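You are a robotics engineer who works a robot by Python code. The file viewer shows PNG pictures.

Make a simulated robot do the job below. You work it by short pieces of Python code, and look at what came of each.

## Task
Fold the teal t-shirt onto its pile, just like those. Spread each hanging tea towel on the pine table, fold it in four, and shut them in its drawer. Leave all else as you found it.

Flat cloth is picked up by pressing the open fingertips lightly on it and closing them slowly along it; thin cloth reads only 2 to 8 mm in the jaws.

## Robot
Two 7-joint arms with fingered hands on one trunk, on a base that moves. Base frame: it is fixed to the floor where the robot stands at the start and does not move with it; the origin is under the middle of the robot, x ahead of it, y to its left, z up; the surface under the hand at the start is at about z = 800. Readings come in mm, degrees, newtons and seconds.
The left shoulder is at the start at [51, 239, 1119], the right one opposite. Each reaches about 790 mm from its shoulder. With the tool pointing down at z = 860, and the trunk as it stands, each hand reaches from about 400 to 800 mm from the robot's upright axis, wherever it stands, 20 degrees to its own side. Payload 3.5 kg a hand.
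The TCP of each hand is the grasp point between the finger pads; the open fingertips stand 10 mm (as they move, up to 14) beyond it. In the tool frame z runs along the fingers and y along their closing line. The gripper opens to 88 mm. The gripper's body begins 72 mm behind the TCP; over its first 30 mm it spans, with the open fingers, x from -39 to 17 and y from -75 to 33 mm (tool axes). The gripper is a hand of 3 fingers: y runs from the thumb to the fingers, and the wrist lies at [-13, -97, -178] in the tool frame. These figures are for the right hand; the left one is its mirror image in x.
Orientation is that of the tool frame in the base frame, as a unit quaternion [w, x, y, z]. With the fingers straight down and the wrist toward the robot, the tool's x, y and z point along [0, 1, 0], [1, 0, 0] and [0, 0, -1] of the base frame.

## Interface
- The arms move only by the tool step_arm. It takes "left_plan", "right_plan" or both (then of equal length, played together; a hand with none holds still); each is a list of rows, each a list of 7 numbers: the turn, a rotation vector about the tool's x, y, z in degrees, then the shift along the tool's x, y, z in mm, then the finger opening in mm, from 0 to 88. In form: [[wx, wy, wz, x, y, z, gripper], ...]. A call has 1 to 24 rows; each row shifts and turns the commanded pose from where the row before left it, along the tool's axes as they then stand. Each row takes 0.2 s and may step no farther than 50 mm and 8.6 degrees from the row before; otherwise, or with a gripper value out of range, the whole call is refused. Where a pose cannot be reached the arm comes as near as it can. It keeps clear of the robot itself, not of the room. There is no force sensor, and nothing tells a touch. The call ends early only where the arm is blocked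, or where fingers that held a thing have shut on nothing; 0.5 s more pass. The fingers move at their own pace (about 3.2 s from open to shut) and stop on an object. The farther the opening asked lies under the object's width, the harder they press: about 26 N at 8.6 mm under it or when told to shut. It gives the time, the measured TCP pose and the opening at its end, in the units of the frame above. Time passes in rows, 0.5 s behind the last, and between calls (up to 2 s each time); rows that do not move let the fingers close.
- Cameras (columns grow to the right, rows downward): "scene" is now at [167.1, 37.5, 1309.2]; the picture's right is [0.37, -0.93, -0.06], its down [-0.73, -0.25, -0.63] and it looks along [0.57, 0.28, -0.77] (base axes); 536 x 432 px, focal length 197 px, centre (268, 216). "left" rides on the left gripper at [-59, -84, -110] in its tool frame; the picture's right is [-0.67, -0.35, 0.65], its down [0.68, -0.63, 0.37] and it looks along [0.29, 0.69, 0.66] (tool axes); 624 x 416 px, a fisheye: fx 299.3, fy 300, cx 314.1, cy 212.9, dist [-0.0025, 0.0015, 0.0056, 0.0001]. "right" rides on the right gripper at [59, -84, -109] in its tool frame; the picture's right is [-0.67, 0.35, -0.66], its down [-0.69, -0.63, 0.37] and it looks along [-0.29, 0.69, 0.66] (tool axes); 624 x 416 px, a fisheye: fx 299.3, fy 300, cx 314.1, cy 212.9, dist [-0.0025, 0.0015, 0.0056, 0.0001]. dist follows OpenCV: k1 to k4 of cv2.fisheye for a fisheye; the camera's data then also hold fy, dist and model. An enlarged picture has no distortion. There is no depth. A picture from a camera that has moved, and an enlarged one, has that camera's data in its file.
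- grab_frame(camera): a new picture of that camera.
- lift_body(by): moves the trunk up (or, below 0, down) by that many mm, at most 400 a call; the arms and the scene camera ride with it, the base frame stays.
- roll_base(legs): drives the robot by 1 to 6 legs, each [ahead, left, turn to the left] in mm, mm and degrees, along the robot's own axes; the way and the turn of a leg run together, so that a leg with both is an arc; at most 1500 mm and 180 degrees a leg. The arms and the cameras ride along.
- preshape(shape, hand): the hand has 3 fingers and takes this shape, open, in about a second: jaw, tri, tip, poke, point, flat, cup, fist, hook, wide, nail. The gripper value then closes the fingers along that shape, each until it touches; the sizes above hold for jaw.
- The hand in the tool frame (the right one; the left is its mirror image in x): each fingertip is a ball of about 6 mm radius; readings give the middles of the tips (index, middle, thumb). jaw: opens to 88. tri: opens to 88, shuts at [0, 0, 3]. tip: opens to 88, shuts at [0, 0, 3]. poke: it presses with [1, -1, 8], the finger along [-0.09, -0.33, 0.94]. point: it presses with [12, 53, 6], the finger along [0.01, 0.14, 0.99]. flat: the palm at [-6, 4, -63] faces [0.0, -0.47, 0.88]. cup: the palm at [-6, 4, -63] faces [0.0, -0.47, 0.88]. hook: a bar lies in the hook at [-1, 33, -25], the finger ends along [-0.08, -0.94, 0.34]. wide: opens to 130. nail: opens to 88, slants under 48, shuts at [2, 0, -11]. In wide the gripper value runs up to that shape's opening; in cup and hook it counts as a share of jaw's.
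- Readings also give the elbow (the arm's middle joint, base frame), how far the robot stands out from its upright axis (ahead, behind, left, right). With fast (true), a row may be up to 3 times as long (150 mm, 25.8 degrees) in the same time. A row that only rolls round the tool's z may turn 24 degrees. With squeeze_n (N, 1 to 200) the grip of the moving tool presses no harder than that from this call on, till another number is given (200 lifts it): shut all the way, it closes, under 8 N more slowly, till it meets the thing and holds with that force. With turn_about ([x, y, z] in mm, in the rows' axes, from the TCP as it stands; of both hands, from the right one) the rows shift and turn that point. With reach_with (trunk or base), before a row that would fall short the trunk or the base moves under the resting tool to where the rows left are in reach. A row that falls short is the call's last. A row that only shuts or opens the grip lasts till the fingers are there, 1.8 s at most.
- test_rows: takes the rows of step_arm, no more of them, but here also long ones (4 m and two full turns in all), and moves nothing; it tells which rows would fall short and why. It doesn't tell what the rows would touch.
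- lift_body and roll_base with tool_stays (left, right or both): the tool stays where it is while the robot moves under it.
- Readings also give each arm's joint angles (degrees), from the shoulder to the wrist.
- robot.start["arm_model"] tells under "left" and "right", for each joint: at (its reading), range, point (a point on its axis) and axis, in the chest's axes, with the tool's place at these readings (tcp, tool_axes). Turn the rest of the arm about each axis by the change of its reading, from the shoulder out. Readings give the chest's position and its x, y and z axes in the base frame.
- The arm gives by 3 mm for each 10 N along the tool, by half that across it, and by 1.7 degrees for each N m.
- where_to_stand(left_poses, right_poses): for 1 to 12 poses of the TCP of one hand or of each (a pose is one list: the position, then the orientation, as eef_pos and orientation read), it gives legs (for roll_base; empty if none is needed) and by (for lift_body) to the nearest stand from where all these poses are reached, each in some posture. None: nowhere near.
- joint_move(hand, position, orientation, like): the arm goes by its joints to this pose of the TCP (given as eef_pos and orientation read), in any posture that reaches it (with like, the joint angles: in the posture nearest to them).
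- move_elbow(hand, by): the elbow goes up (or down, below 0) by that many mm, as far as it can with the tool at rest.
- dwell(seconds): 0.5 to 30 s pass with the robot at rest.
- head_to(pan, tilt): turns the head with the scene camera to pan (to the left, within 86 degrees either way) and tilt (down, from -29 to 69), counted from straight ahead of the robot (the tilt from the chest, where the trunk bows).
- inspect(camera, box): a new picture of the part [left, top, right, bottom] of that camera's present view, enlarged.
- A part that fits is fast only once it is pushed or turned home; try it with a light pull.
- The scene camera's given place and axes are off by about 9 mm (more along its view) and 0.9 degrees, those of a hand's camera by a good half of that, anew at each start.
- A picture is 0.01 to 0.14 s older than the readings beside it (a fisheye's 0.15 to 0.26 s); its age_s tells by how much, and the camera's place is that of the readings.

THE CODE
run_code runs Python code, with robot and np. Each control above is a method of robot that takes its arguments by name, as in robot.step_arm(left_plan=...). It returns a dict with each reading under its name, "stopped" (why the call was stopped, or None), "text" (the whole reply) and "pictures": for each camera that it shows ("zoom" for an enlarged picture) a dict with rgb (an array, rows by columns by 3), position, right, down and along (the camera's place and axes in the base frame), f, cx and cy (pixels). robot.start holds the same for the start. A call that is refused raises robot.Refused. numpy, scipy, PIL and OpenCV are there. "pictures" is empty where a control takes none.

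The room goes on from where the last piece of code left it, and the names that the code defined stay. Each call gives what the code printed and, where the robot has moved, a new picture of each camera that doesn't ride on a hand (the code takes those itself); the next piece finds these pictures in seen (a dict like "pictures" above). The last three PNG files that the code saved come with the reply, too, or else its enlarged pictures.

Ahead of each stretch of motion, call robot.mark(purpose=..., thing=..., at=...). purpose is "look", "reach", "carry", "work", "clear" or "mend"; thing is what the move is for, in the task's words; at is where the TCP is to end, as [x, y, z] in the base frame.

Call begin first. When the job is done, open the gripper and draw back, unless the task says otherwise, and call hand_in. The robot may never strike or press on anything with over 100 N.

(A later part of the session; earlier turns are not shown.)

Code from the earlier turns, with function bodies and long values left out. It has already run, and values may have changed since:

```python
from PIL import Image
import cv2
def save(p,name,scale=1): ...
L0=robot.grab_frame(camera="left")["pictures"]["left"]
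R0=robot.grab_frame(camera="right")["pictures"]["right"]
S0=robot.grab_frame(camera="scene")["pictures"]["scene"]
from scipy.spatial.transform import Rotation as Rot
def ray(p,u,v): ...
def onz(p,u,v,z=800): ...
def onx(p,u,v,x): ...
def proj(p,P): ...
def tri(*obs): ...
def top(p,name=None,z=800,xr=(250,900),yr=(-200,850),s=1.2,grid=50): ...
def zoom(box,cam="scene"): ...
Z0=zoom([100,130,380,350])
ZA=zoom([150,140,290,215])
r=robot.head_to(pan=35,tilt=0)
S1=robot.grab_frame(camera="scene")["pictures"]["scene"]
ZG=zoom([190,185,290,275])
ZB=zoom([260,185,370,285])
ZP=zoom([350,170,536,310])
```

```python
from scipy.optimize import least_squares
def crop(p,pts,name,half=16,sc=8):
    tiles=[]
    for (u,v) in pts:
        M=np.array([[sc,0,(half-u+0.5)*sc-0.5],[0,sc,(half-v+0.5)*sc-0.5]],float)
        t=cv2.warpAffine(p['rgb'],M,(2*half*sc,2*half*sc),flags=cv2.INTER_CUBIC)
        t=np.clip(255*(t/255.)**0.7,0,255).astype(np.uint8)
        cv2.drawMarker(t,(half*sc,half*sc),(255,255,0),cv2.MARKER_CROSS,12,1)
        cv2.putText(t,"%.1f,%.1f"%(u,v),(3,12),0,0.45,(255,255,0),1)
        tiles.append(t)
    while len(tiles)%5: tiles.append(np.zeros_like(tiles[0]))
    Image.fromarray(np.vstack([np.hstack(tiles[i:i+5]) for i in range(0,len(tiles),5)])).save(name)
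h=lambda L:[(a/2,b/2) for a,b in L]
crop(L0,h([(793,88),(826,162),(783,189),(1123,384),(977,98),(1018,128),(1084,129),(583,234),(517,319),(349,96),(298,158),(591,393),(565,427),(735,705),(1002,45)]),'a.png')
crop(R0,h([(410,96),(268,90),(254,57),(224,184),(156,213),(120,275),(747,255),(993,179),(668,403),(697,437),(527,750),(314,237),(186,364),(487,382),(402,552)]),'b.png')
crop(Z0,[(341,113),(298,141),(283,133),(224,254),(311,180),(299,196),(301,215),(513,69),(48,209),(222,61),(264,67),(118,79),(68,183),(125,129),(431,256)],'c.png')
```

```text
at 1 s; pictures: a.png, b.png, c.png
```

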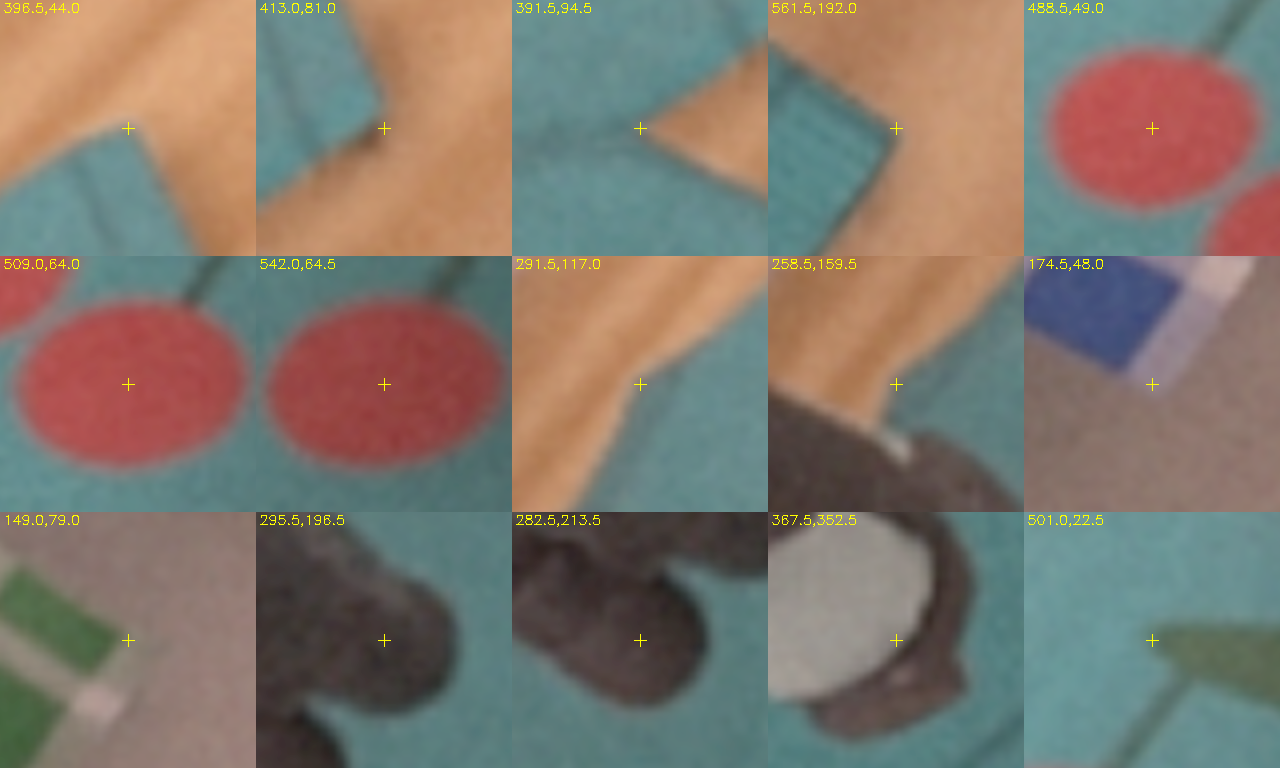

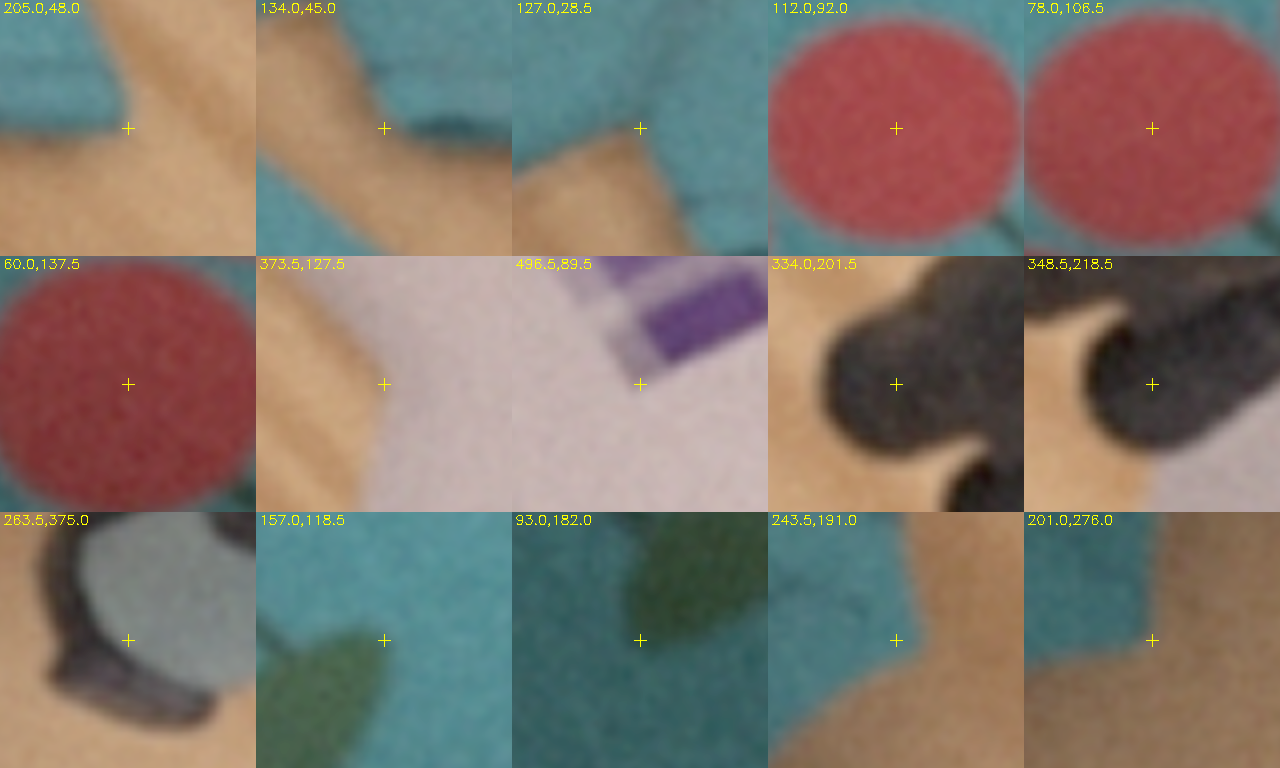

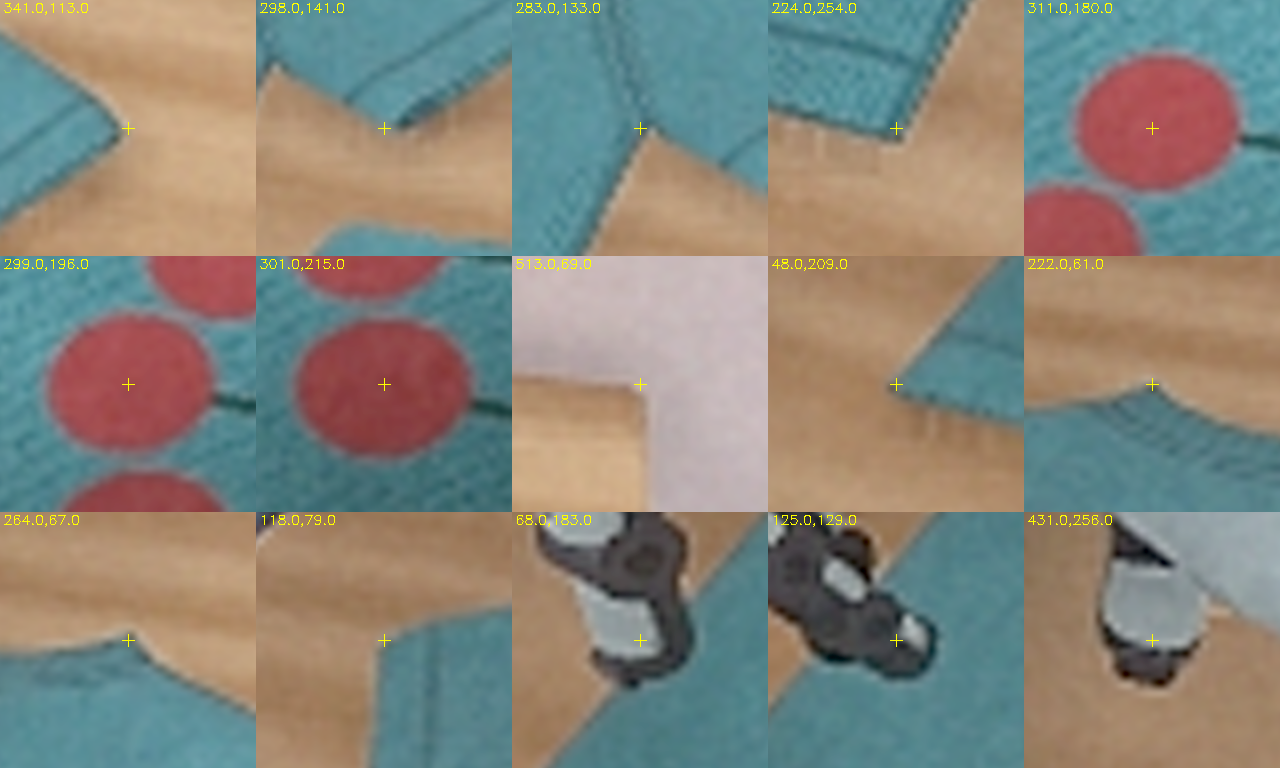

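```python
def qR(q): return Rot.from_quat([q[1],q[2],q[3],q[0]]).as_matrix()
CAL={'scene':np.zeros(6),'left':np.zeros(6),'right':np.zeros(6)}
def cor(p,cam,c=None):
    c=CAL[cam] if c is None else c
    A=np.stack([p['right'],p['down'],p['along']],1)
    U,_,Vt=np.linalg.svd(A);A=U@Vt
    q=dict(p);q['position']=np.array(p['position'])+A@c[:3]
    B=A@Rot.from_rotvec(np.radians(c[3:])).as_matrix()
    q['right'],q['down'],q['along']=B[:,0],B[:,1],B[:,2]
    return q
st=robot.start
def tips(st,hand): return [np.array(st[hand+'_eef_pos'])+qR(st[hand+'_orientation'])@np.array(t) for t in st[hand+'_fingertips']]
TL=tips(st,'left');TR=tips(st,'right')
OBS={ # name: [(pic,cam,u,v)]
'sf':[(L0,'left',396.8,43.3),(R0,'right',205,48),(Z0,'scene',340.6,113.3)],
'sn':[(L0,'left',413.3,80),(R0,'right',134,45),(Z0,'scene',298.3,141)],
'ap':[(L0,'left',391.5,94.7),(R0,'right',126.8,28),(Z0,'scene',283.5,133)],
'hr':[(L0,'left',562,192.5),(Z0,'scene',224.5,255.5)],
'c1':[(L0,'left',488.6,49),(R0,'right',111.7,92.2),(Z0,'scene',311.7,179.3)],
'c2':[(L0,'left',509.4,64),(R0,'right',78.4,106.5),(Z0,'scene',299.4,195.9)],
'c3':[(L0,'left',542.1,64.4),(R0,'right',60,137.8),(Z0,'scene',300.9,215.5)],
'tbr':[(R0,'right',373.8,127.3),(Z0,'scene',513.6,69.7),(S1,'scene',451,352)],
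'cr':[(L0,'left',291.2,116.2),(Z0,'scene',264.3,66.6)],
'cl':[(L0,'left',257.8,158.3),(Z0,'scene',222.2,60.8)],
'bl':[(L0,'left',174.8,49.3),(S1,'scene',*proj(S1,onx(ZB,143/1.5,547/1.5,765))),(S0,'scene',219,99)],
'gr':[(L0,'left',149.3,79.5),(S1,'scene',*proj(S1,onx(ZG,553/1.5,592/1.5,765))),(S0,'scene',202,96)],
'pr':[(R0,'right',496.3,90.3),(ZP,'scene',573/1.5,560/1.5),(S0,'scene',413.5,106)],
}
KNOWN=[(L0,'left',295.5,196.7,TL[0]),(L0,'left',282.5,213.5,TL[1]),(R0,'right',333.8,201.5,TR[0]),(R0,'right',348.7,218.3,TR[1]),
       (Z0,'scene',126,130,TL[0]),(Z0,'scene',67.5,184,TL[2]),(Z0,'scene',430.7,257.5,TR[2])]
for p,c,u,v,P in KNOWN: print(c,(u,v),proj(p,P).round(1), )
print(proj(L0,TL[2]),proj(R0,TR[2]),proj(Z0,TL[1]))
PLANE={'sf':4,'sn':4,'ap':3,'hr':3,'tbr':0,'cr':3,'cl':3}
def BA(verbose=True):
    names=list(OBS);X0=[tri(*[(p,u,v) for p,c,u,v in OBS[n]])[0] for n in names]
    def f(x):
        C=dict(scene=x[:6],left=x[6:12],right=x[12:18]);zt=x[18];X=x[19:].reshape(-1,3);r=[]
        for n,P in zip(names,X):
            for p,c,u,v in OBS[n]: r+=list((proj(cor(p,c,C[c]),P)-[u,v])/p['f']/0.003)
            if n in PLANE: r.append((P[2]-zt-PLANE[n])/2)
        for p,c,u,v,P in KNOWN:
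            r+=list((proj(cor(p,c,C[c]),P)-[u,v])/p['f']*np.linalg.norm(P-p['position'])/1.5)
        r+=list(C['scene']/[5,5,7,.6,.6,.6])+list(C['left']/[3,3,4,.35,.35,.35])+list(C['right']/[3,3,4,.35,.35,.35])+[(zt-ZT0)/ZTS]
        return np.array(r)
    s=least_squares(f,np.r_[np.zeros(18),800,np.ravel(X0)],loss='soft_l1')
    x=s.x;CAL.update(scene=x[:6],left=x[6:12],right=x[12:18])
    if verbose:
        print({k:v.round(2) for k,v in CAL.items()},'zt',x[18],'rms',np.sqrt(np.mean(s.fun**2)))
        for n,P in zip(names,x[19:].reshape(-1,3)): print(n,P.round(1))
    return x
ZT0,ZTS=800,10
x=BA()
```

```text
left (295.5, 196.7) [299.9 201.9]
left (282.5, 213.5) [287.2 218.1]
right (333.8, 201.5) [329.9 202.9]
right (348.7, 218.3) [342.8 218.1]
scene (126, 130) [128.  138.3]
scene (67.5, 184) [ 70.4 193.2]
scene (430.7, 257.5) [443.8 267.4]
[367.96789756 357.17453679] [262.84885098 358.93387768] [121.51569837 136.62927627]
{'scene': array([  4.87,   2.04, -10.19,  -1.01,   0.42,  -0.05]), 'left': array([ 2.43,  3.38, -1.71,  0.11,  0.15,  0.3 ]), 'right': array([-1.98, -1.34,  6.85, -0.31,  0.09,  0.96])} zt 800.2342168266879 rms 0.6044212847962411
sf [672.  224.6 804.1]
sn [575.9 273.1 804.5]
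ap [589.  308.2 803.2]
hr [329.3 284.5 803.6]
c1 [481.5 203.5 836.9]
c2 [447.1 210.2 834.1]
c3 [414.8 193.  835.2]
tbr [918.  -77.1 799.8]
cr [763.7 440.8 802.9]
cl [753.5 543.9 803.5]
bl [ 769.7  464.2 1048.7]
gr [ 759.7  525.6 1055.7]
pr [ 821.4 -112.5 1062.3]
at 1 s; pictures: none, as the robot has not moved
```

```python
TH=np.radians(5.3)
RT=np.array([[np.cos(TH),-np.sin(TH),0],[np.sin(TH),np.cos(TH),0],[0,0,1]])
def T2B(p): return np.asarray(p,float)@RT.T
def B2T(p): return np.asarray(p,float)@RT
def inT(p,cam):
    q=cor(p,cam)
    for k in ('position','right','down','along'): q[k]=B2T(q[k])
    return q
def top(p,name=None,z=802,xr=(250,950),yr=(-200,850),s=1.2,grid=50,gam=0.85):
    xs=np.arange(xr[1],xr[0],-1/s);ys=np.arange(yr[1],yr[0],-1/s)
    X,Y=np.meshgrid(xs,ys,indexing='ij')
    uv=np.nan_to_num(proj(p,np.stack([X,Y,np.full_like(X,z)],-1)),nan=-10).astype(np.float32)-0.5
    im=cv2.remap(p['rgb'],uv[...,0],uv[...,1],cv2.INTER_CUBIC)
    im=np.clip(255*(im/255.)**gam,0,255).astype(np.uint8)
    if grid:
        ov=im.copy()
        X_=range(int(np.ceil(xr[0]/grid)*grid),xr[1],grid);Y_=range(int(np.ceil(yr[0]/grid)*grid),yr[1],grid)
        for x in X_: r=int(round((xr[1]-x)*s));cv2.line(ov,(0,r),(im.shape[1],r),(255,255,255),1)
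        for y in Y_: c=int(round((yr[1]-y)*s));cv2.line(ov,(c,0),(c,im.shape[0]),(255,255,255),1)
        im=cv2.addWeighted(ov,0.3,im,0.7,0)
        for x in X_: r=int(round((xr[1]-x)*s));cv2.putText(im,str(x),(2,r-2),0,0.4,(255,255,0),1)
        for y in Y_: c=int(round((yr[1]-y)*s));cv2.putText(im,str(y),(c+2,12),0,0.4,(255,255,0),1)
    if name: Image.fromarray(im).save(name)
    return im
s0,s1,z0=inT(S0,'scene'),inT(S1,'scene'),inT(Z0,'scene')
for n,(u,v) in dict(fl=(141,485),fr=(746,660),br=(737,327),bl=(349,282)).items(): print(n,onz(s0,u/2,v/2).round())
for n,(u,v) in dict(hr=(224.5,255.5),hl=(47.5,209.5),sf=(340.6,113.3),sn=(298.3,141),ap=(283.5,133),cr=(264.3,66.6),cl=(222.2,60.8),lsf=(117.5,80),lsn=(116,108),lap=(134,107)).items(): print(n,onz(z0,u,v,803).round())
top(z0,'a.png')
top(inT(R0,'right'),'b.png',z=833,xr=(330,620),yr=(-30,280),s=2.5,grid=25)
# shelf: far end at the wall (u~915)
print('shelf corner',onx(s0,243/2,108/2,915).round(),onx(s1,416/2,468/2,915).round())
zs=onx(s1,416/2,468/2,915)[2]
print('shelf edge near',onz(s1,0,622/2,zs).round(),onz(s0,0,200/2,zs).round())
zg,zb,zp=inT(ZG,'scene'),inT(ZB,'scene'),inT(ZP,'scene')
for U in (805,820,835):
    print(U,'rail',onx(zg,110/1.5,167/1.5,U).round(),onx(zb,670/1.5,115/1.5,U).round(),onx(zp,785/1.5,135/1.5,U).round())
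print('rosettes',onx(zg,228/1.5,140/1.5,925).round(),onx(zp,655/1.5,115/1.5,925).round())
for n in ('bl','gr','pr'): print(n,B2T(x[19:].reshape(-1,3)[list(OBS).index(n)]).round())
```

```text
fl [291. 751. 800.]
fr [ 292. -161.  800.]
br [ 904. -161.  800.]
bl [899. 754. 800.]
hr [355. 253. 803.]
hl [354. 585. 803.]
sf [691. 161. 803.]
sn [601. 219. 803.]
ap [615. 254. 803.]
cr [800. 367. 803.]
cl [801. 473. 803.]
lsf [685. 679. 803.]
lsn [603. 624. 803.]
lap [614. 587. 803.]
shelf corner [ 915.  828. 1143.] [ 915.  839. 1146.]
shelf edge near [ 230.  822. 1146.] [ 490.  834. 1146.]
805 rail [ 805.  749. 1302.] [ 805.   91. 1301.] [ 805. -247. 1301.]
820 rail [ 820.  766. 1300.] [ 820.   93. 1299.] [ 820. -253. 1300.]
835 rail [ 835.  783. 1298.] [ 835.   94. 1297.] [ 835. -260. 1298.]
rosettes [ 925.  762. 1303.] [ 925. -247. 1301.]
bl [ 809.  391. 1049.]
gr [ 805.  453. 1056.]
pr [ 808. -188. 1062.]
at 1 s; pictures: a.png, b.png
```

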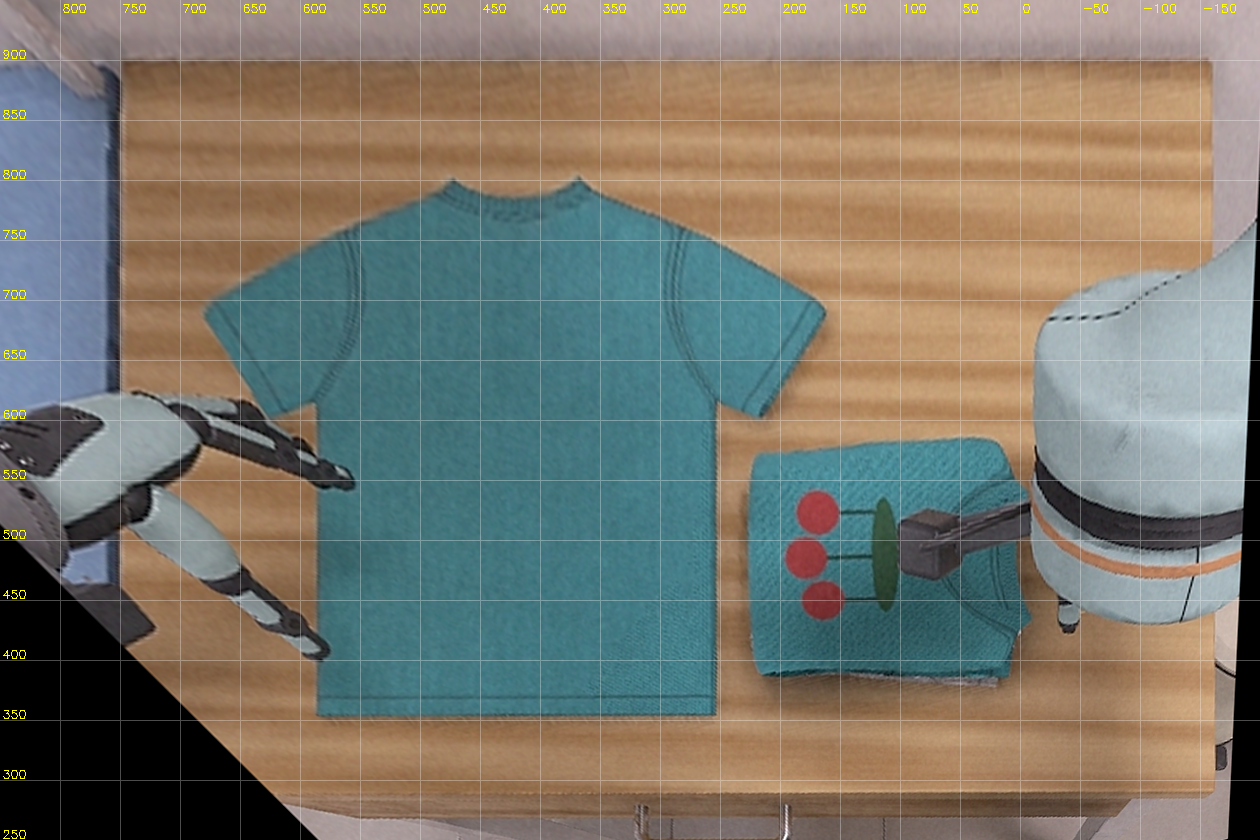

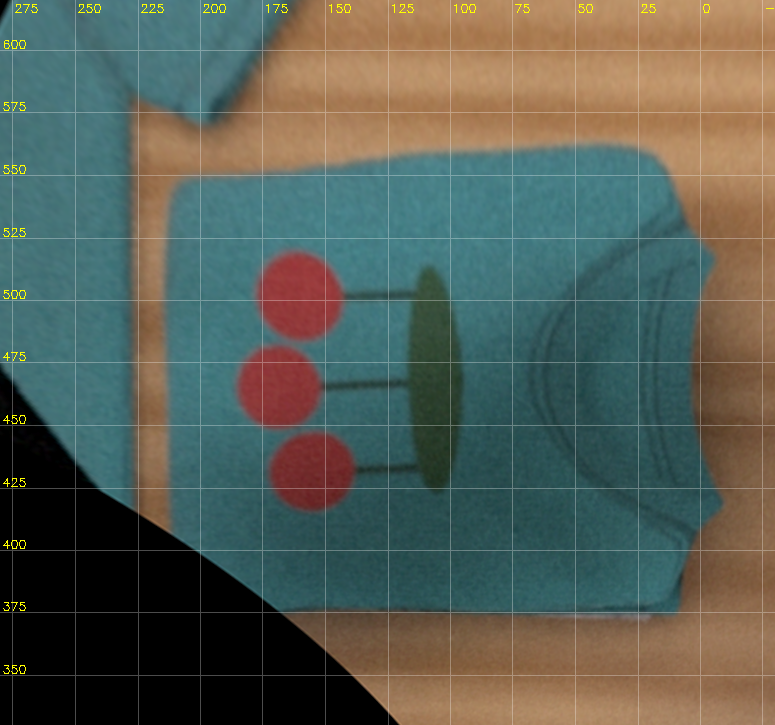

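```python
AM=robot.start['arm_model']
def fk(hand,q,full=False):
    m=AM[hand];R=np.eye(3);t=np.zeros(3);pts=[];axs=[]
    for i in range(7):
        a=np.array(m['axis'][i]);a=a/np.linalg.norm(a);p=np.array(m['point'][i])
        pts.append(R@p+t);axs.append(R@a)
        th=np.radians(q[i]-m['at'][i]);K=np.array([[0,-a[2],a[1]],[a[2],0,-a[0]],[-a[1],a[0],0]])
        Ri=np.eye(3)+np.sin(th)*K+(1-np.cos(th))*K@K
        t=t+R@(p-Ri@p);R=R@Ri
    P=R@np.array(m['tcp'])+t;O=R@np.array(m['tool_axes']).T
    return (P,O,np.array(pts),np.array(axs)) if full else (P,O)
def chest(r): return np.array(r['chest position']),np.array(r['chest axes']).T
c,C=chest(st)
for hd in ('left','right'):
    P,O,pts,axs=fk(hd,st[hd+'_joint angles'],True);print(hd,(C@P+c).round(),(C@O).round(2).tolist());print((pts@C.T+c).round())
print(robot.test_rows(left_plan=[[0,0,0,0,200,100,60]])['text'])
def quat(R):
    q=Rot.from_matrix(R).as_quat();return [q[3],q[0],q[1],q[2]]
def ori(yaw,pitch=0,roll=0):
    # table frame. yaw: heading of tool y (thumb->fingers); pitch>0: fingers point forward along that heading
    R0=np.array([[0,1,0],[1,0,0],[0,0,-1]],float).T
    return Rot.from_euler('z',yaw,degrees=True).as_matrix()@Rot.from_euler('y',-pitch,degrees=True).as_matrix()@Rot.from_euler('x',roll,degrees=True).as_matrix()@R0
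def pose(p,R): return [float(a) for a in list(T2B(p))+quat(RT@R)]
print(robot.where_to_stand(left_poses=[pose([375,270,808],ori(-60)),pose([375,400,808],ori(-60))],right_poses=[pose([670,190,808],ori(45)),pose([670,470,808],ori(45))])['text'])
```

```text
left [343. 440. 963.] [[0.0, 1.0, 0.0], [1.0, -0.0, 0.0], [0.0, 0.0, -1.0]]
[[  62.  173. 1114.]
 [  51.  239. 1120.]
 [  20.  323. 1108.]
 [ -26.  530. 1084.]
 [  68.  524. 1102.]
 [ 245.  453. 1140.]
 [ 279.  453. 1097.]]
right [403.   6. 957.] [[-0.0, 1.0, 0.0], [1.0, 0.0, 0.0], [0.0, 0.0, -1.0]]
[[  62. -173. 1114.]
 [  83. -231. 1140.]
 [ 162. -247. 1181.]
 [ 356. -256. 1269.]
 [ 357. -169. 1230.]
 [ 306.   -7. 1135.]
 [ 339.   -7. 1091.]]
every row is in reach
left fingertips at the last pose, as now bent (base frame): [[593.0, 436.0, 860.0], [594.0, 450.0, 859.0], [494.0, 441.0, 861.0]]
legs: [[0.0, 375.0, 0.0], [0.0, 0.0, 15.0]]
by: 0.0
at 1 s; pictures: scene
```

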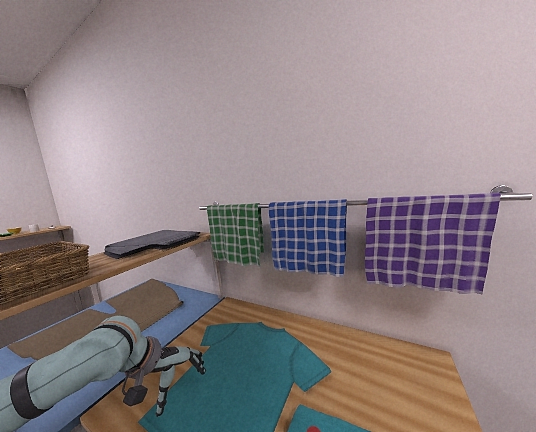

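```python
RNG=np.array(AM['left']['range'])
def jac(hand,q):
    P,O,pts,axs=fk(hand,q,True)
    J=np.vstack([np.cross(axs,P-pts).T,axs.T*200])
    return P,O,J,pts
def ik(hand,P,O,q0,it=60,null=0.0):
    q=np.array(q0,float)
    for k in range(it):
        p,o,J,pts=jac(hand,q)
        e=np.r_[P-p,200*Rot.from_matrix(O@o.T).as_rotvec()]
        if np.linalg.norm(e)<0.3 and k>2: break
        mid=RNG.mean(1);hw=(RNG[:,1]-RNG[:,0])/2;n=(q-mid)/hw
        W=np.ones(7)
        for _ in range(2):
            Jw=J*W
            dq=W*(Jw.T@np.linalg.solve(Jw@Jw.T+np.eye(6)*15**2,e))
            bad=((q+np.degrees(dq)>RNG[:,1]-2)&(dq>0))|((q+np.degrees(dq)<RNG[:,0]+2)&(dq<0))
            if not bad.any(): break
            W=np.where(bad,0.02,W)
        m=np.abs(dq).max()
        if m>0.3: dq*=0.3/m
        q=np.clip(q+np.degrees(dq),RNG[:,0]+1,RNG[:,1]-1)
    p,o,J,pts=jac(hand,q)
    return q,np.linalg.norm(np.r_[P-p,200*Rot.from_matrix(O@o.T).as_rotvec()]),pts
def standchest(u,v,hd=0,dz=0):
    c0,C0=chest(st);c0=c0-np.array([3.4,0.3,0])
    Rz=Rot.from_euler('z',hd,degrees=True).as_matrix()
    return np.array([u,v,dz])+Rz@c0,Rz@C0
def sols(hand,p,R,ch,n=60,show=True):
    c,C=ch;P=C.T@(np.array(p)-c);O=C.T@R;out=[];rs=np.random.RandomState(0)
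    for i in range(n):
        q,e,pts=ik(hand,P,O,rs.uniform(RNG[:,0],RNG[:,1]),it=40)
        if e<1: out.append((q,pts@C.T+c))
    out.sort(key=lambda a:(a[0][5]>0,a[1][3][2]))
    if show:
        for q,pts in out[::max(1,len(out)//8)]: print('  ',q.round(),'elbow',pts[3].round(),'margin',np.minimum(q-RNG[:,0],RNG[:,1]-q).min().round())
    return out
ch=standchest(0,360)
for hand,p,yaw in [('left',[375,270,808],-60),('left',[375,270,808],-90),('right',[670,190,808],45),('left',[670,650,808],-45),('right',[375,570,808],60),('left',[770,480,808],-20)]:
    print(hand,p,yaw);sols(hand,p,ori(yaw),ch)
```

```text
left [375, 270, 808] -60
   [  27.   -8.  -34.  110.   49. -111.   24.] elbow [163. 532. 836.] margin 15.0
   [  19.  -21.  -27.  110.   40. -114.   10.] elbow [117. 476. 843.] margin 2.0
   [ 51.  18. -57. 112.  60. -91.  50.] elbow [286. 631. 905.] margin 32.0
   [ 129.   10. -132.  111.   13.  -30.  146.] elbow [ 344.  486. 1244.] margin 15.0
   [ 144.   -7. -146.  110.  -17.  -35. -161.] elbow [ 278.  398. 1264.] margin 1.0
   [ 18. -22. -26. 110. 143. 114. 113.] elbow [112. 470. 845.] margin 1.0
   [  97.   28. -101.  112. -154.   51. -123.] elbow [ 383.  613. 1115.] margin 10.0
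   [ 105.   26. -110.  112. -156.   44. -109.] elbow [ 383.  588. 1156.] margin 8.0
   [ 144.   -7. -146.  110.  145.   35.    1.] elbow [ 277.  397. 1264.] margin 1.0
left [375, 270, 808] -90
   [  27.  -22.  -17.  102.   66. -131.   -6.] elbow [153. 469. 855.] margin 1.0
   [ 48.  13. -45. 103.  81. -95.   9.] elbow [271. 611. 889.] margin 36.0
   [ 118.   20. -125.  103.   22.   -3.   85.] elbow [ 371.  546. 1210.] margin 22.0
   [ 30. -15. -22. 102. 160. 127.  88.] elbow [171. 498. 849.] margin 4.0
   [  46.   11.  -43.  103. -160.   98.  128.] elbow [263. 604. 882.] margin 4.0
   [  50.   15.  -48.  103. -153.   91.  135.] elbow [282. 619. 899.] margin 11.0
   [ 104.   28. -109.  104. -109.   21. -169.] elbow [ 383.  602. 1152.] margin 3.0
   [ 113.   24. -118.  103. -110.    9. -155.] elbow [ 378.  571. 1188.] margin 17.0
   [ 118.   20. -124.  103. -152.    3. -105.] elbow [ 371.  548. 1209.] margin 12.0
   [ 133.    5. -142.  102.   97.   25.   12.] elbow [ 329.  461. 1251.] margin 5.0
right [670, 190, 808] 45
   [ 61.   9.  17.  54.  53. -92. -19.] elbow [326. 120. 948.] margin 32.0
   [ 66.  -1.  42.  54.  34. -97. -29.] elbow [330. 167. 960.] margin 22.0
   [ 81.  43. -82.  54. 120. -44. -16.] elbow [ 356.   12. 1073.] margin 44.0
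   [  97.   40. -118.   54.  163.  -30.  -40.] elbow [ 372.   40. 1128.] margin 1.0
   [ 104.   34. -142.   54. -153.  -29.  -66.] elbow [ 379.   76. 1152.] margin 5.0
   [ 79.  -9.  76.  55. 130.  94.  78.] elbow [ 341.  213. 1001.] margin 14.0
   [102.  -2. 135.  54.  97.  72.  66.] elbow [ 368.  217. 1100.] margin 12.0
   [105.   1. 144.  54.  92.  67.  66.] elbow [ 372.  209. 1114.] margin 3.0
left [670, 650, 808] -45
   [ 61.  22.  19.  44.  64. -94. -29.] elbow [330. 667. 970.] margin 42.0
   [  72.    9.   63.   45.   26. -100.  -44.] elbow [351. 605. 991.] margin 32.0
   [ 74.  49. -69.  45. 130. -55. -34.] elbow [ 333.  747. 1058.] margin 34.0
   [  95.   46. -131.   45. -163.  -43.  -65.] elbow [ 360.  711. 1125.] margin 1.0
   [  97.   44. -140.   45. -151.  -44.  -70.] elbow [ 364.  701. 1132.] margin 7.0
   [ 79.   7.  84.  45. 128.  98.  67.] elbow [ 362.  586. 1015.] margin 30.0
   [ 94.  11. 126.  45.  97.  83.  59.] elbow [ 379.  584. 1078.] margin 21.0
   [ 97.  14. 139.  45.  88.  77.  59.] elbow [ 382.  593. 1097.] margin 8.0
   [  99.   42. -145.   45.   13.   44.   83.] elbow [ 367.  694. 1134.] margin 2.0
right [375, 570, 808] 60
   [ 37. -22. -38.  87.  35. -98.  25.] elbow [182. 265. 875.] margin 1.0
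   [ 40. -18. -41.  87.  38. -97.  29.] elbow [199. 253. 876.] margin 5.0
   [ 44. -15. -44.  87.  42. -96.  34.] elbow [218. 241. 880.] margin 8.0
   [ 52.  -7. -52.  88.  49. -92.  43.] elbow [260. 217. 899.] margin 16.0
   [ 112.    4. -109.   88.   62.  -38.   88.] elbow [ 358.  248. 1155.] margin 27.0
   [ 139.  -13. -134.   87.   11.  -14.  162.] elbow [ 275.  342. 1230.] margin 10.0
   [ 36. -22. -38.  87. 154.  98. 144.] elbow [180. 266. 875.] margin 1.0
   [  76.    5.  -75.   88. -160.   73. -158.] elbow [343. 193. 993.] margin 4.0
   [ 106.    6. -103.   89. -140.   44. -120.] elbow [ 365.  233. 1130.] margin 24.0
   [ 118.    1. -115.   88. -137.   31. -100.] elbow [ 346.  267. 1179.] margin 24.0
   [ 136.  -10. -131.   87. -163.   15.  -42.] elbow [ 287.  332. 1227.] margin 1.0
left [770, 480, 808] -20
at 1 s; pictures: none, as the robot has not moved
```

```python
print(robot.test_rows(left_plan=[[0,0,0,0,470,150,60]])['text'])
print(robot.test_rows(left_plan=[[0,0,0,0,500,150,60]])['text'])
print(robot.test_rows(left_plan=[[0,0,0,0,560,150,60]])['text'])
print(robot.test_rows(left_plan=[[0,0,20,0,100,0,60]])['text'])
print(robot.where_to_stand(left_poses=[pose([770,495,808],ori(-30)),pose([370,495,830],ori(-30))],right_poses=[pose([770,345,808],ori(30)),pose([370,345,830],ori(30))])['text'])
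for z in (0,150,300): print(z,onz(s0,250,339,z).round(),onz(s0,370,400,z).round())
print('leg',onz(s0,312,346,0).round(),onz(s0,180,302,0).round())
for z in (760,740,720): print('handle',z,onz(z0,152,316,z).round(),onz(z0,228,341,z).round(),onz(z0,160,297,z).round(),onz(z0,237,318,z).round())
```

```text
left hand would fall short: row 1 (row 1: the arm is stretched; short by 100.0 mm and 0.0 degrees; no clear posture reaches the last pose from here; it does with the base 100.0 mm ahead and 0.0 to the left and the trunk moved by -150.0; with reach_with the robot looks for a place from which the rows are in reach)
left fingertips at the last pose, as now bent (base frame): [[863.0, 436.0, 810.0], [864.0, 450.0, 809.0], [764.0, 441.0, 811.0]]
left hand would fall short: row 1 (row 1: the arm is stretched; short by 130.0 mm and 0.0 degrees; no clear posture reaches the last pose from here; it does with the base 100.0 mm ahead and 0.0 to the left and the trunk moved by -150.0; with reach_with the robot looks for a place from which the rows are in reach)
left fingertips at the last pose, as now bent (base frame): [[893.0, 436.0, 810.0], [894.0, 450.0, 809.0], [794.0, 441.0, 811.0]]
left hand would fall short: row 1 (row 1: the arm is stretched; short by 189.0 mm and 0.0 degrees; no clear posture reaches the last pose from here; it does with the base 200.0 mm ahead and 0.0 to the left and the trunk moved by -150.0; with reach_with the robot looks for a place from which the rows are in reach)
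left fingertips at the last pose, as now bent (base frame): [[953.0, 436.0, 810.0], [954.0, 450.0, 809.0], [854.0, 441.0, 811.0]]
every row is in reach
left fingertips at the last pose, as now bent (base frame): [[488.0, 420.0, 960.0], [494.0, 433.0, 959.0], [397.0, 458.0, 961.0]]
legs: None
by: None
0 [256. 230.   0.] [ 179. -411.    0.]
150 [245. 205. 150.] [ 177. -363.  150.]
300 [235. 181. 300.] [ 176. -314.  300.]
leg [ 319. -114.    0.] [324. 739.   0.]
handle 760 [254. 337. 760.] [253. 212. 760.] [282. 340. 760.] [285. 212. 760.]
handle 740 [257. 348. 740.] [256. 219. 740.] [286. 352. 740.] [289. 220. 740.]
handle 720 [260. 360. 720.] [259. 226. 720.] [291. 364. 720.] [294. 227. 720.]
at 1 s; pictures: scene
```

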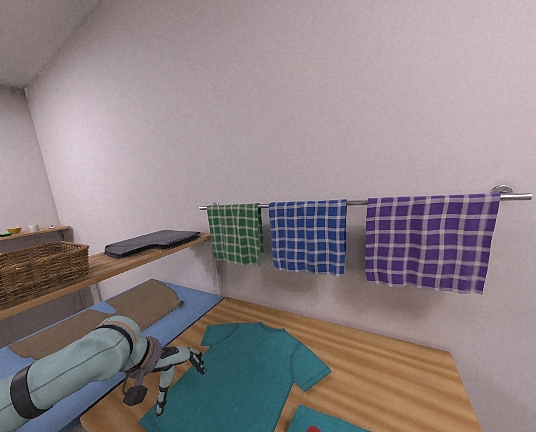

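```python
top(cor(S0,'scene'),'a.png',z=250,xr=(-200,600),yr=(-600,1200),s=0.6,grid=100,gam=0.6)
def wts(L,R):
    kw={}
    if L: kw['left_poses']=[pose(*a) for a in L]
    if R: kw['right_poses']=[pose(*a) for a in R]
    r=robot.where_to_stand(**kw);return r['legs'],r['by']
for yaw in (0,20,45):
    print(yaw,wts([([770,100,808],ori(-yaw)),([370,100,830],ori(-yaw))],None), wts([([770,100,808],ori(-yaw))],None),wts([([320,100,808],ori(-yaw))],None),wts([([270,100,808],ori(-yaw))],None))
for yaw in (20,45,60):
    print(yaw,wts([([600,75,808],ori(-yaw))],[([600,-75,808],ori(yaw))]))
```

```text
0 ([[300.0, -375.0, 0.0]], 0.0) ([[75.0, 0.0, 0.0], [0.0, 0.0, -15.0]], -100.0) ([], 100.0) ([], 100.0)
20 ([[300.0, -375.0, 0.0]], -100.0) ([[75.0, 0.0, 0.0], [0.0, 0.0, -15.0]], -100.0) ([], 100.0) ([], 100.0)
45 ([[300.0, -375.0, 0.0]], -100.0) ([[75.0, 0.0, 0.0], [0.0, 0.0, -15.0]], -100.0) ([], 100.0) ([], 100.0)
20 ([], -100.0)
45 ([], -100.0)
60 ([], -100.0)
at 1 s; pictures: scene, a.png
```

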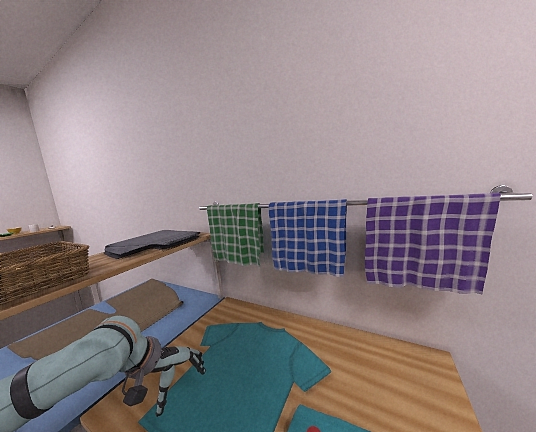

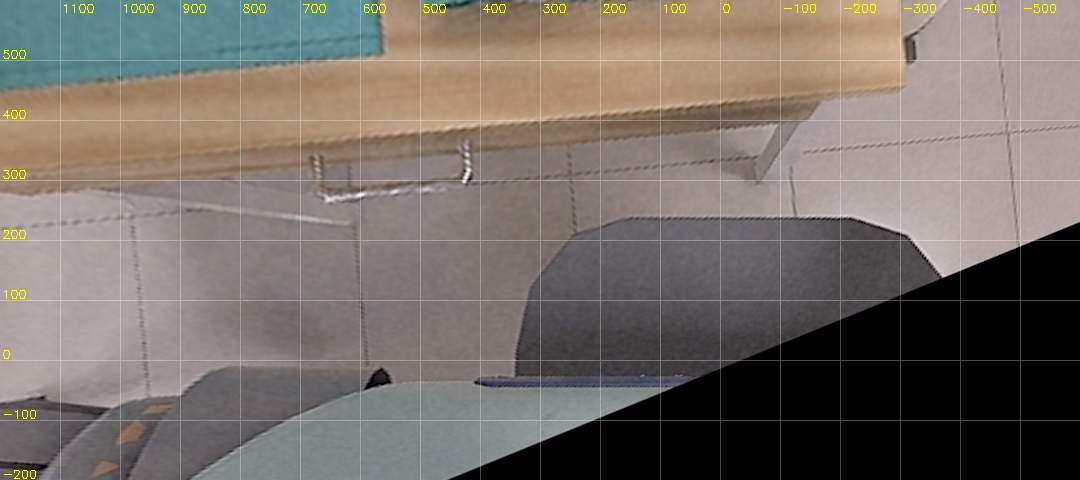

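```python
def best(hand,p,R,ch,q0=None,fam=-1):
    c,C=ch;P=C.T@(np.array(p,float)-c);O=C.T@R;out=[]
    for j3 in (-130,-100,-75,-50,-25,0,25):
        q,e,pts=ik(hand,P,O,[60-0.3*j3,15,j3,85,75,90*fam,10],it=50)
        if e<1.5 and q[5]*fam>0: out.append((np.minimum(q-RNG[:,0],RNG[:,1]-q).min(),q,pts@C.T+c))
    out.sort(key=lambda a:-a[0]);return out
def rep(hand,p,R,ch,fam=-1):
    o=best(hand,p,R,ch,fam=fam)
    if not o: print(hand,p,'NONE');return
    m,q,pts=o[0];print(hand,p,q.round().astype(int).tolist(),'margin',round(m),'elbow',pts[3].round().astype(int).tolist(),'wrist',pts[5].round().astype(int).tolist(),len(o))
for stand in [(60,380),(80,400)]:
    ch=standchest(*stand);print(stand)
    for hand,p,R in [('left',[388,270,812],ori(-25)),('left',[388,390,825],ori(-25,0,-25)),('right',[660,200,812],ori(0)),('right',[660,460,825],ori(0)),('right',[660,460,825],ori(25)),
      ('right',[388,570,812],ori(25)),('right',[388,570,812],ori(45)),('right',[388,450,825],ori(25,0,25)),('left',[660,640,812],ori(0)),('left',[660,380,825],ori(0)),
      ('left',[760,495,815],ori(-30)),('left',[760,495,815],ori(-60)),('right',[760,345,815],ori(30)),('left',[390,495,835],ori(-30)),('right',[390,345,835],ori(30))]:
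        rep(hand,p,R,ch)
print(ori(0,0,25)[:,2])
```

```text
(60, 380)
left [388, 270, 812] [62, 10, -74, 115, 58, -122, 117] margin 29 elbow [372, 596, 932] wrist [306, 323, 990] 7
left [388, 390, 825] [0, -16, -19, 135, 50, -119, 39] margin 7 elbow [95, 529, 827] wrist [337, 510, 981] 7
right [660, 200, 812] [49, 36, -33, 92, 53, -91, 70] margin 52 elbow [342, 11, 941] wrist [563, 187, 990] 7
right [660, 460, 825] [88, 12, -77, 61, 66, -82, 101] margin 35 elbow [430, 198, 1055] wrist [563, 447, 1003] 7
right [660, 460, 825] [98, 18, -98, 66, 77, -50, 75] margin 41 elbow [441, 179, 1111] wrist [578, 408, 1003] 7
right [388, 570, 812] [85, 0, -86, 98, 66, -104, 127] margin 23 elbow [405, 250, 1025] wrist [305, 518, 990] 7
right [388, 570, 812] [99, 5, -96, 101, 61, -74, 110] margin 28 elbow [425, 244, 1095] wrist [328, 492, 990] 7
right [388, 450, 825] [35, 19, -52, 128, 48, -96, 89] margin 16 elbow [273, 80, 856] wrist [337, 331, 981] 7
left [660, 640, 812] [40, 33, -13, 92, 52, -92, 51] margin 52 elbow [306, 750, 907] wrist [563, 653, 990] 7
left [660, 380, 825] [83, 27, -77, 78, 65, -82, 102] margin 50 elbow [433, 644, 1055] wrist [563, 393, 1003] 7
left [760, 495, 815] [87, 33, -88, 47, 106, -40, 12] margin 45 elbow [434, 670, 1080] wrist [682, 554, 993] 7
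left [760, 495, 815] NONE
right [760, 345, 815] [89, 20, -87, 36, 103, -43, 17] margin 34 elbow [438, 157, 1071] wrist [682, 286, 993] 7
left [390, 495, 835] NONE
right [390, 345, 835] [6, -9, -32, 139, 35, -127, 39] margin 5 elbow [119, 202, 818] wrist [312, 286, 1013] 7
(80, 400)
left [388, 270, 812] [83, 9, -88, 113, 67, -112, 135] margin 31 elbow [437, 576, 1020] wrist [306, 323, 990] 7
left [388, 390, 825] [-3, -14, -26, 136, 45, -115, 41] margin 8 elbow [98, 553, 827] wrist [337, 510, 981] 7
right [660, 200, 812] [40, 27, -17, 97, 48, -99, 60] margin 47 elbow [327, 56, 893] wrist [563, 187, 990] 7
right [660, 460, 825] [86, 17, -78, 73, 66, -86, 107] margin 40 elbow [453, 187, 1053] wrist [563, 447, 1003] 7
right [660, 460, 825] [98, 24, -97, 76, 72, -52, 82] margin 47 elbow [464, 170, 1116] wrist [578, 408, 1003] 7
right [388, 570, 812] [85, 2, -87, 104, 67, -109, 133] margin 25 elbow [428, 260, 1024] wrist [306, 517, 990] 7
right [388, 570, 812] [80, 8, -85, 108, 58, -93, 104] margin 31 elbow [433, 226, 1009] wrist [328, 493, 990] 7
right [388, 450, 825] [2, -11, -34, 132, 39, -110, 49] margin 12 elbow [119, 232, 821] wrist [337, 331, 981] 7
left [660, 640, 812] [37, 32, -14, 97, 52, -96, 56] margin 47 elbow [316, 767, 898] wrist [563, 653, 990] 7
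left [660, 380, 825] [84, 25, -78, 80, 66, -86, 107] margin 48 elbow [453, 653, 1054] wrist [563, 393, 1003] 7
left [760, 495, 815] [89, 35, -91, 56, 98, -39, 24] margin 54 elbow [454, 699, 1089] wrist [682, 554, 993] 7
left [760, 495, 815] [81, 26, -64, 32, 122, -62, -33] margin 30 elbow [452, 662, 1049] wrist [723, 585, 993] 7
right [760, 345, 815] [90, 29, -91, 52, 96, -40, 28] margin 50 elbow [459, 131, 1086] wrist [682, 286, 993] 7
left [390, 495, 835] NONE
right [390, 345, 835] NONE
[ 0.          0.42261826 -0.90630779]
at 1 s; pictures: none, as the robot has not moved
```

```python
for stand in [(40,390)]:
    ch=standchest(*stand);print(stand)
    for hand,p,R in [('left',[755,490,815],ori(-20)),('left',[755,490,815],ori(-30)),('right',[755,350,815],ori(20)),('right',[755,350,815],ori(30)),('left',[400,490,835],ori(-30,-20)),('right',[400,350,835],ori(30,-20)),('left',[400,490,835],ori(-30,0)),
        ('left',[388,390,825],ori(-25,0,-20)),('right',[388,450,825],ori(25,0,20)),('right',[660,460,825],ori(0,0,-10)),('left',[388,270,812],ori(-25)),('right',[660,200,812],ori(0))]:
        rep(hand,p,R,ch)
ch0=(B2T(chest(st)[0]),RT.T@chest(st)[1])
def sweep(hand,qa,qb,ch):
    c,C=ch
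    for t in np.linspace(0,1,9):
        P,O,pts,_=fk(hand,np.array(qa)*(1-t)+np.array(qb)*t,True);print('   tcp',(C@P+c).round(),'elbow',(C@pts[3]+c).round(),'wrist',(C@pts[5]+c).round())
ch=standchest(0,0)
o=best('right',[590,-200,930],ori(0),ch)
for m,q,pts in o: print(q.round(),round(m),pts[3].round())
o2=best('left',[360,-80,930],ori(-25),ch)
for m,q,pts in o2: print(q.round(),round(m),pts[3].round())
sweep('right',st['right_joint angles'],[70,40,-65,90,70,-75,70],ch0)
sweep('left',st['left_joint angles'],[85,12,-85,115,65,-110,125],ch0)
```

```text
(40, 390)
left [755, 490, 815] [89, 27, -90, 40, 99, -42, 28] margin 38 elbow [418, 648, 1078] wrist [668, 535, 993] 7
left [755, 490, 815] [87, 26, -84, 35, 111, -43, 5] margin 33 elbow [417, 644, 1069] wrist [677, 549, 993] 7
right [755, 350, 815] [90, 16, -88, 28, 100, -44, 27] margin 26 elbow [415, 191, 1069] wrist [668, 305, 993] 7
right [755, 350, 815] [89, 13, -81, 19, 111, -45, 3] margin 17 elbow [412, 204, 1061] wrist [677, 291, 993] 7
left [400, 490, 835] [37, 27, -33, 129, 97, -148, 93] margin 15 elbow [270, 732, 880] wrist [380, 516, 1035] 7
right [400, 350, 835] [59, 35, -57, 124, 90, -121, 98] margin 20 elbow [354, 47, 965] wrist [380, 324, 1035] 7
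left [400, 490, 835] [7, -11, -13, 140, 47, -131, 28] margin 4 elbow [111, 563, 819] wrist [323, 549, 1013] 7
left [388, 390, 825] [7, -11, -23, 131, 46, -117, 45] margin 12 elbow [107, 561, 819] wrist [331, 497, 988] 7
right [388, 450, 825] [38, 20, -52, 126, 50, -100, 89] margin 18 elbow [270, 91, 866] wrist [331, 343, 988] 7
right [660, 460, 825] [91, 4, -79, 47, 69, -84, 92] margin 27 elbow [401, 249, 1062] wrist [563, 478, 1002] 7
left [388, 270, 812] [102, 12, -101, 111, 66, -87, 137] margin 33 elbow [416, 553, 1121] wrist [306, 323, 990] 7
right [660, 200, 812] [51, 36, -33, 86, 54, -87, 66] margin 58 elbow [330, 25, 947] wrist [563, 187, 990] 7
[  52.   32.  -15.  101.   68. -120.   73.] 43 [ 298. -352.  949.]
[  58.   46.  -30.  101.   74. -107.   79.] 43 [ 303. -400. 1002.]
[ 70.  58. -51. 102.  78. -91.  84.] 42 [ 307. -429. 1073.]
[ 86.  65. -75. 102.  80. -76.  87.] 42 [ 311. -432. 1142.]
[ 106.   65. -103.  102.   80.  -59.   91.] 42 [ 313. -412. 1211.]
[  51.   20.   -3.  101.   60. -127.   64.] 37 [ 294. -299.  919.]
[  51.    9.    6.  101.   50. -130.   55.] 32 [ 291. -249.  907.]
[  70.   14.  -56.  123.   87. -142.  125.] 21 [345. 221. 980.]
[  86.   22.  -68.  124.   86. -122.  127.] 20 [ 377.  239. 1065.]
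[ 101.   27.  -81.  124.   84. -103.  129.] 20 [ 383.  237. 1149.]
[120.  27. -97. 124.  81. -80. 132.] 20 [ 364.  211. 1242.]
[  61.    6.  -50.  123.   87. -156.  124.] 8 [311. 199. 934.]
[  59.    4.  -48.  123.   87. -159.  123.] 5 [303. 192. 924.]
[  36.  -20.  -37.  121.   53. -160.   85.] 3 [182. 102. 870.]
   tcp [402. -31. 957.] elbow [ 331. -288. 1269.] wrist [ 304.  -35. 1135.]
   tcp [348.  23. 936.] elbow [ 341. -300. 1238.] wrist [ 328.  -34. 1130.]
   tcp [321.  87. 964.] elbow [ 348. -312. 1206.] wrist [ 354.  -37. 1122.]
   tcp [ 352.  134. 1020.] elbow [ 351. -323. 1174.] wrist [ 380.  -45. 1111.]
   tcp [ 436.  140. 1059.] elbow [ 350. -335. 1142.] wrist [ 406.  -57. 1096.]
   tcp [ 536.   97. 1049.] elbow [ 345. -347. 1110.] wrist [ 432.  -75. 1078.]
   tcp [604.  20. 984.] elbow [ 337. -359. 1079.] wrist [ 455.  -98. 1054.]
   tcp [610. -61. 890.] elbow [ 325. -370. 1049.] wrist [ 474. -126. 1026.]
   tcp [ 559. -123.  806.] elbow [ 309. -381. 1021.] wrist [ 489. -158.  993.]
   tcp [382. 407. 963.] elbow [  23.  530. 1084.] wrist [ 286.  429. 1140.]
   tcp [397. 377. 913.] elbow [  45.  519. 1019.] wrist [ 307.  423. 1089.]
   tcp [421. 311. 871.] elbow [ 89. 495. 962.] wrist [ 342.  385. 1042.]
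   tcp [441. 215. 848.] elbow [149. 458. 921.] wrist [ 379.  313. 1014.]
   tcp [445. 105. 846.] elbow [216. 409. 902.] wrist [ 402.  218. 1009.]
   tcp [425.  -0. 855.] elbow [281. 349. 908.] wrist [ 398.  112. 1021.]
   tcp [387. -84. 861.] elbow [335. 284. 936.] wrist [ 361.   16. 1036.]
   tcp [ 347. -137.  857.] elbow [371. 218. 982.] wrist [ 300.  -55. 1037.]
   tcp [ 326. -160.  844.] elbow [ 385.  154. 1038.] wrist [ 240.  -93. 1014.]
at 1 s; pictures: none, as the robot has not moved
```

```python
from scipy.spatial.transform import Slerp
LAST=dict(robot.start); CMD={}; G={'left':88.,'right':88.}
def meas(hand,r=None):
    r=r or LAST;return B2T(r[hand+'_eef_pos']),RT.T@qR(r[hand+'_orientation'])
def sync(hands=('left','right')):
    for hd in hands: CMD[hd]=meas(hd)
def ypr(R):
    R0=np.array([[0,1,0],[1,0,0],[0,0,-1]],float).T
    e=Rot.from_matrix(R@R0.T).as_euler('ZYX',degrees=True);return np.array([e[0],-e[1],e[2]])
def curchest(r=None):
    c,C=chest(r or LAST);return B2T(c),RT.T@C
def show(r,hands=('left','right')):
    global LAST
    LAST=r
    print('t',r['t'],'stopped',r['stopped'],'| base',B2T([*r['robot x, y, heading'][:2],0])[:2].round(),round(r['robot x, y, heading'][2]-5.3,1),'chest',curchest()[0].round(),'tilt',round(np.degrees(np.arcsin(-r['chest axes'][0][2])),1))
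    for hd in hands:
        p,R=meas(hd)
        print(' ',hd,p.round(1),'ypr',ypr(R).round(1),'open',r[hd+'_opening'],'elbow',B2T(r[hd+'_elbow']).round(),'q',np.round(r[hd+'_joint angles']).astype(int).tolist(),('err',(p-CMD[hd][0]).round(1)) if hd in CMD else '')
    extra=[l for l in r['text'].split('\n') if not any(l.startswith(k) for k in ('t:','left_','right_','trunk travel','robot x','stands out','chest ','head pan'))]
    if extra: print('  >>',extra)
def mark(purpose,thing,p): robot.mark(purpose=purpose,thing=thing,at=[float(a) for a in T2B(p).round(1)])
robot.mark(purpose="reach",thing="teal t-shirt",at=[620,-190,920])
r=robot.joint_move(hand="right",position=[620,-190,920],orientation=[float(a) for a in quat(ori(0))],like=[78,52,-65,85,80,-72,75]);show(r)
```

```text
t 6.1 stopped None | base [ 3. -0.] -5.2 chest [ 2.50e+01 -1.00e+00  1.12e+03] tilt 10.1
  left [383.9 408.3 960.2] ypr [-5.5 -0.1 -0.1] open 87.6 elbow [  23.  530. 1083.] q [-35, 73, 52, 132, 99, -79, 45] 
  right [ 599.9 -245.9  920. ] ypr [-5.1  0.2 -0. ] open 87.8 elbow [ 286. -443. 1107.] q [80, 58, -65, 95, 78, -80, 83]
at 6 s; pictures: scene
```

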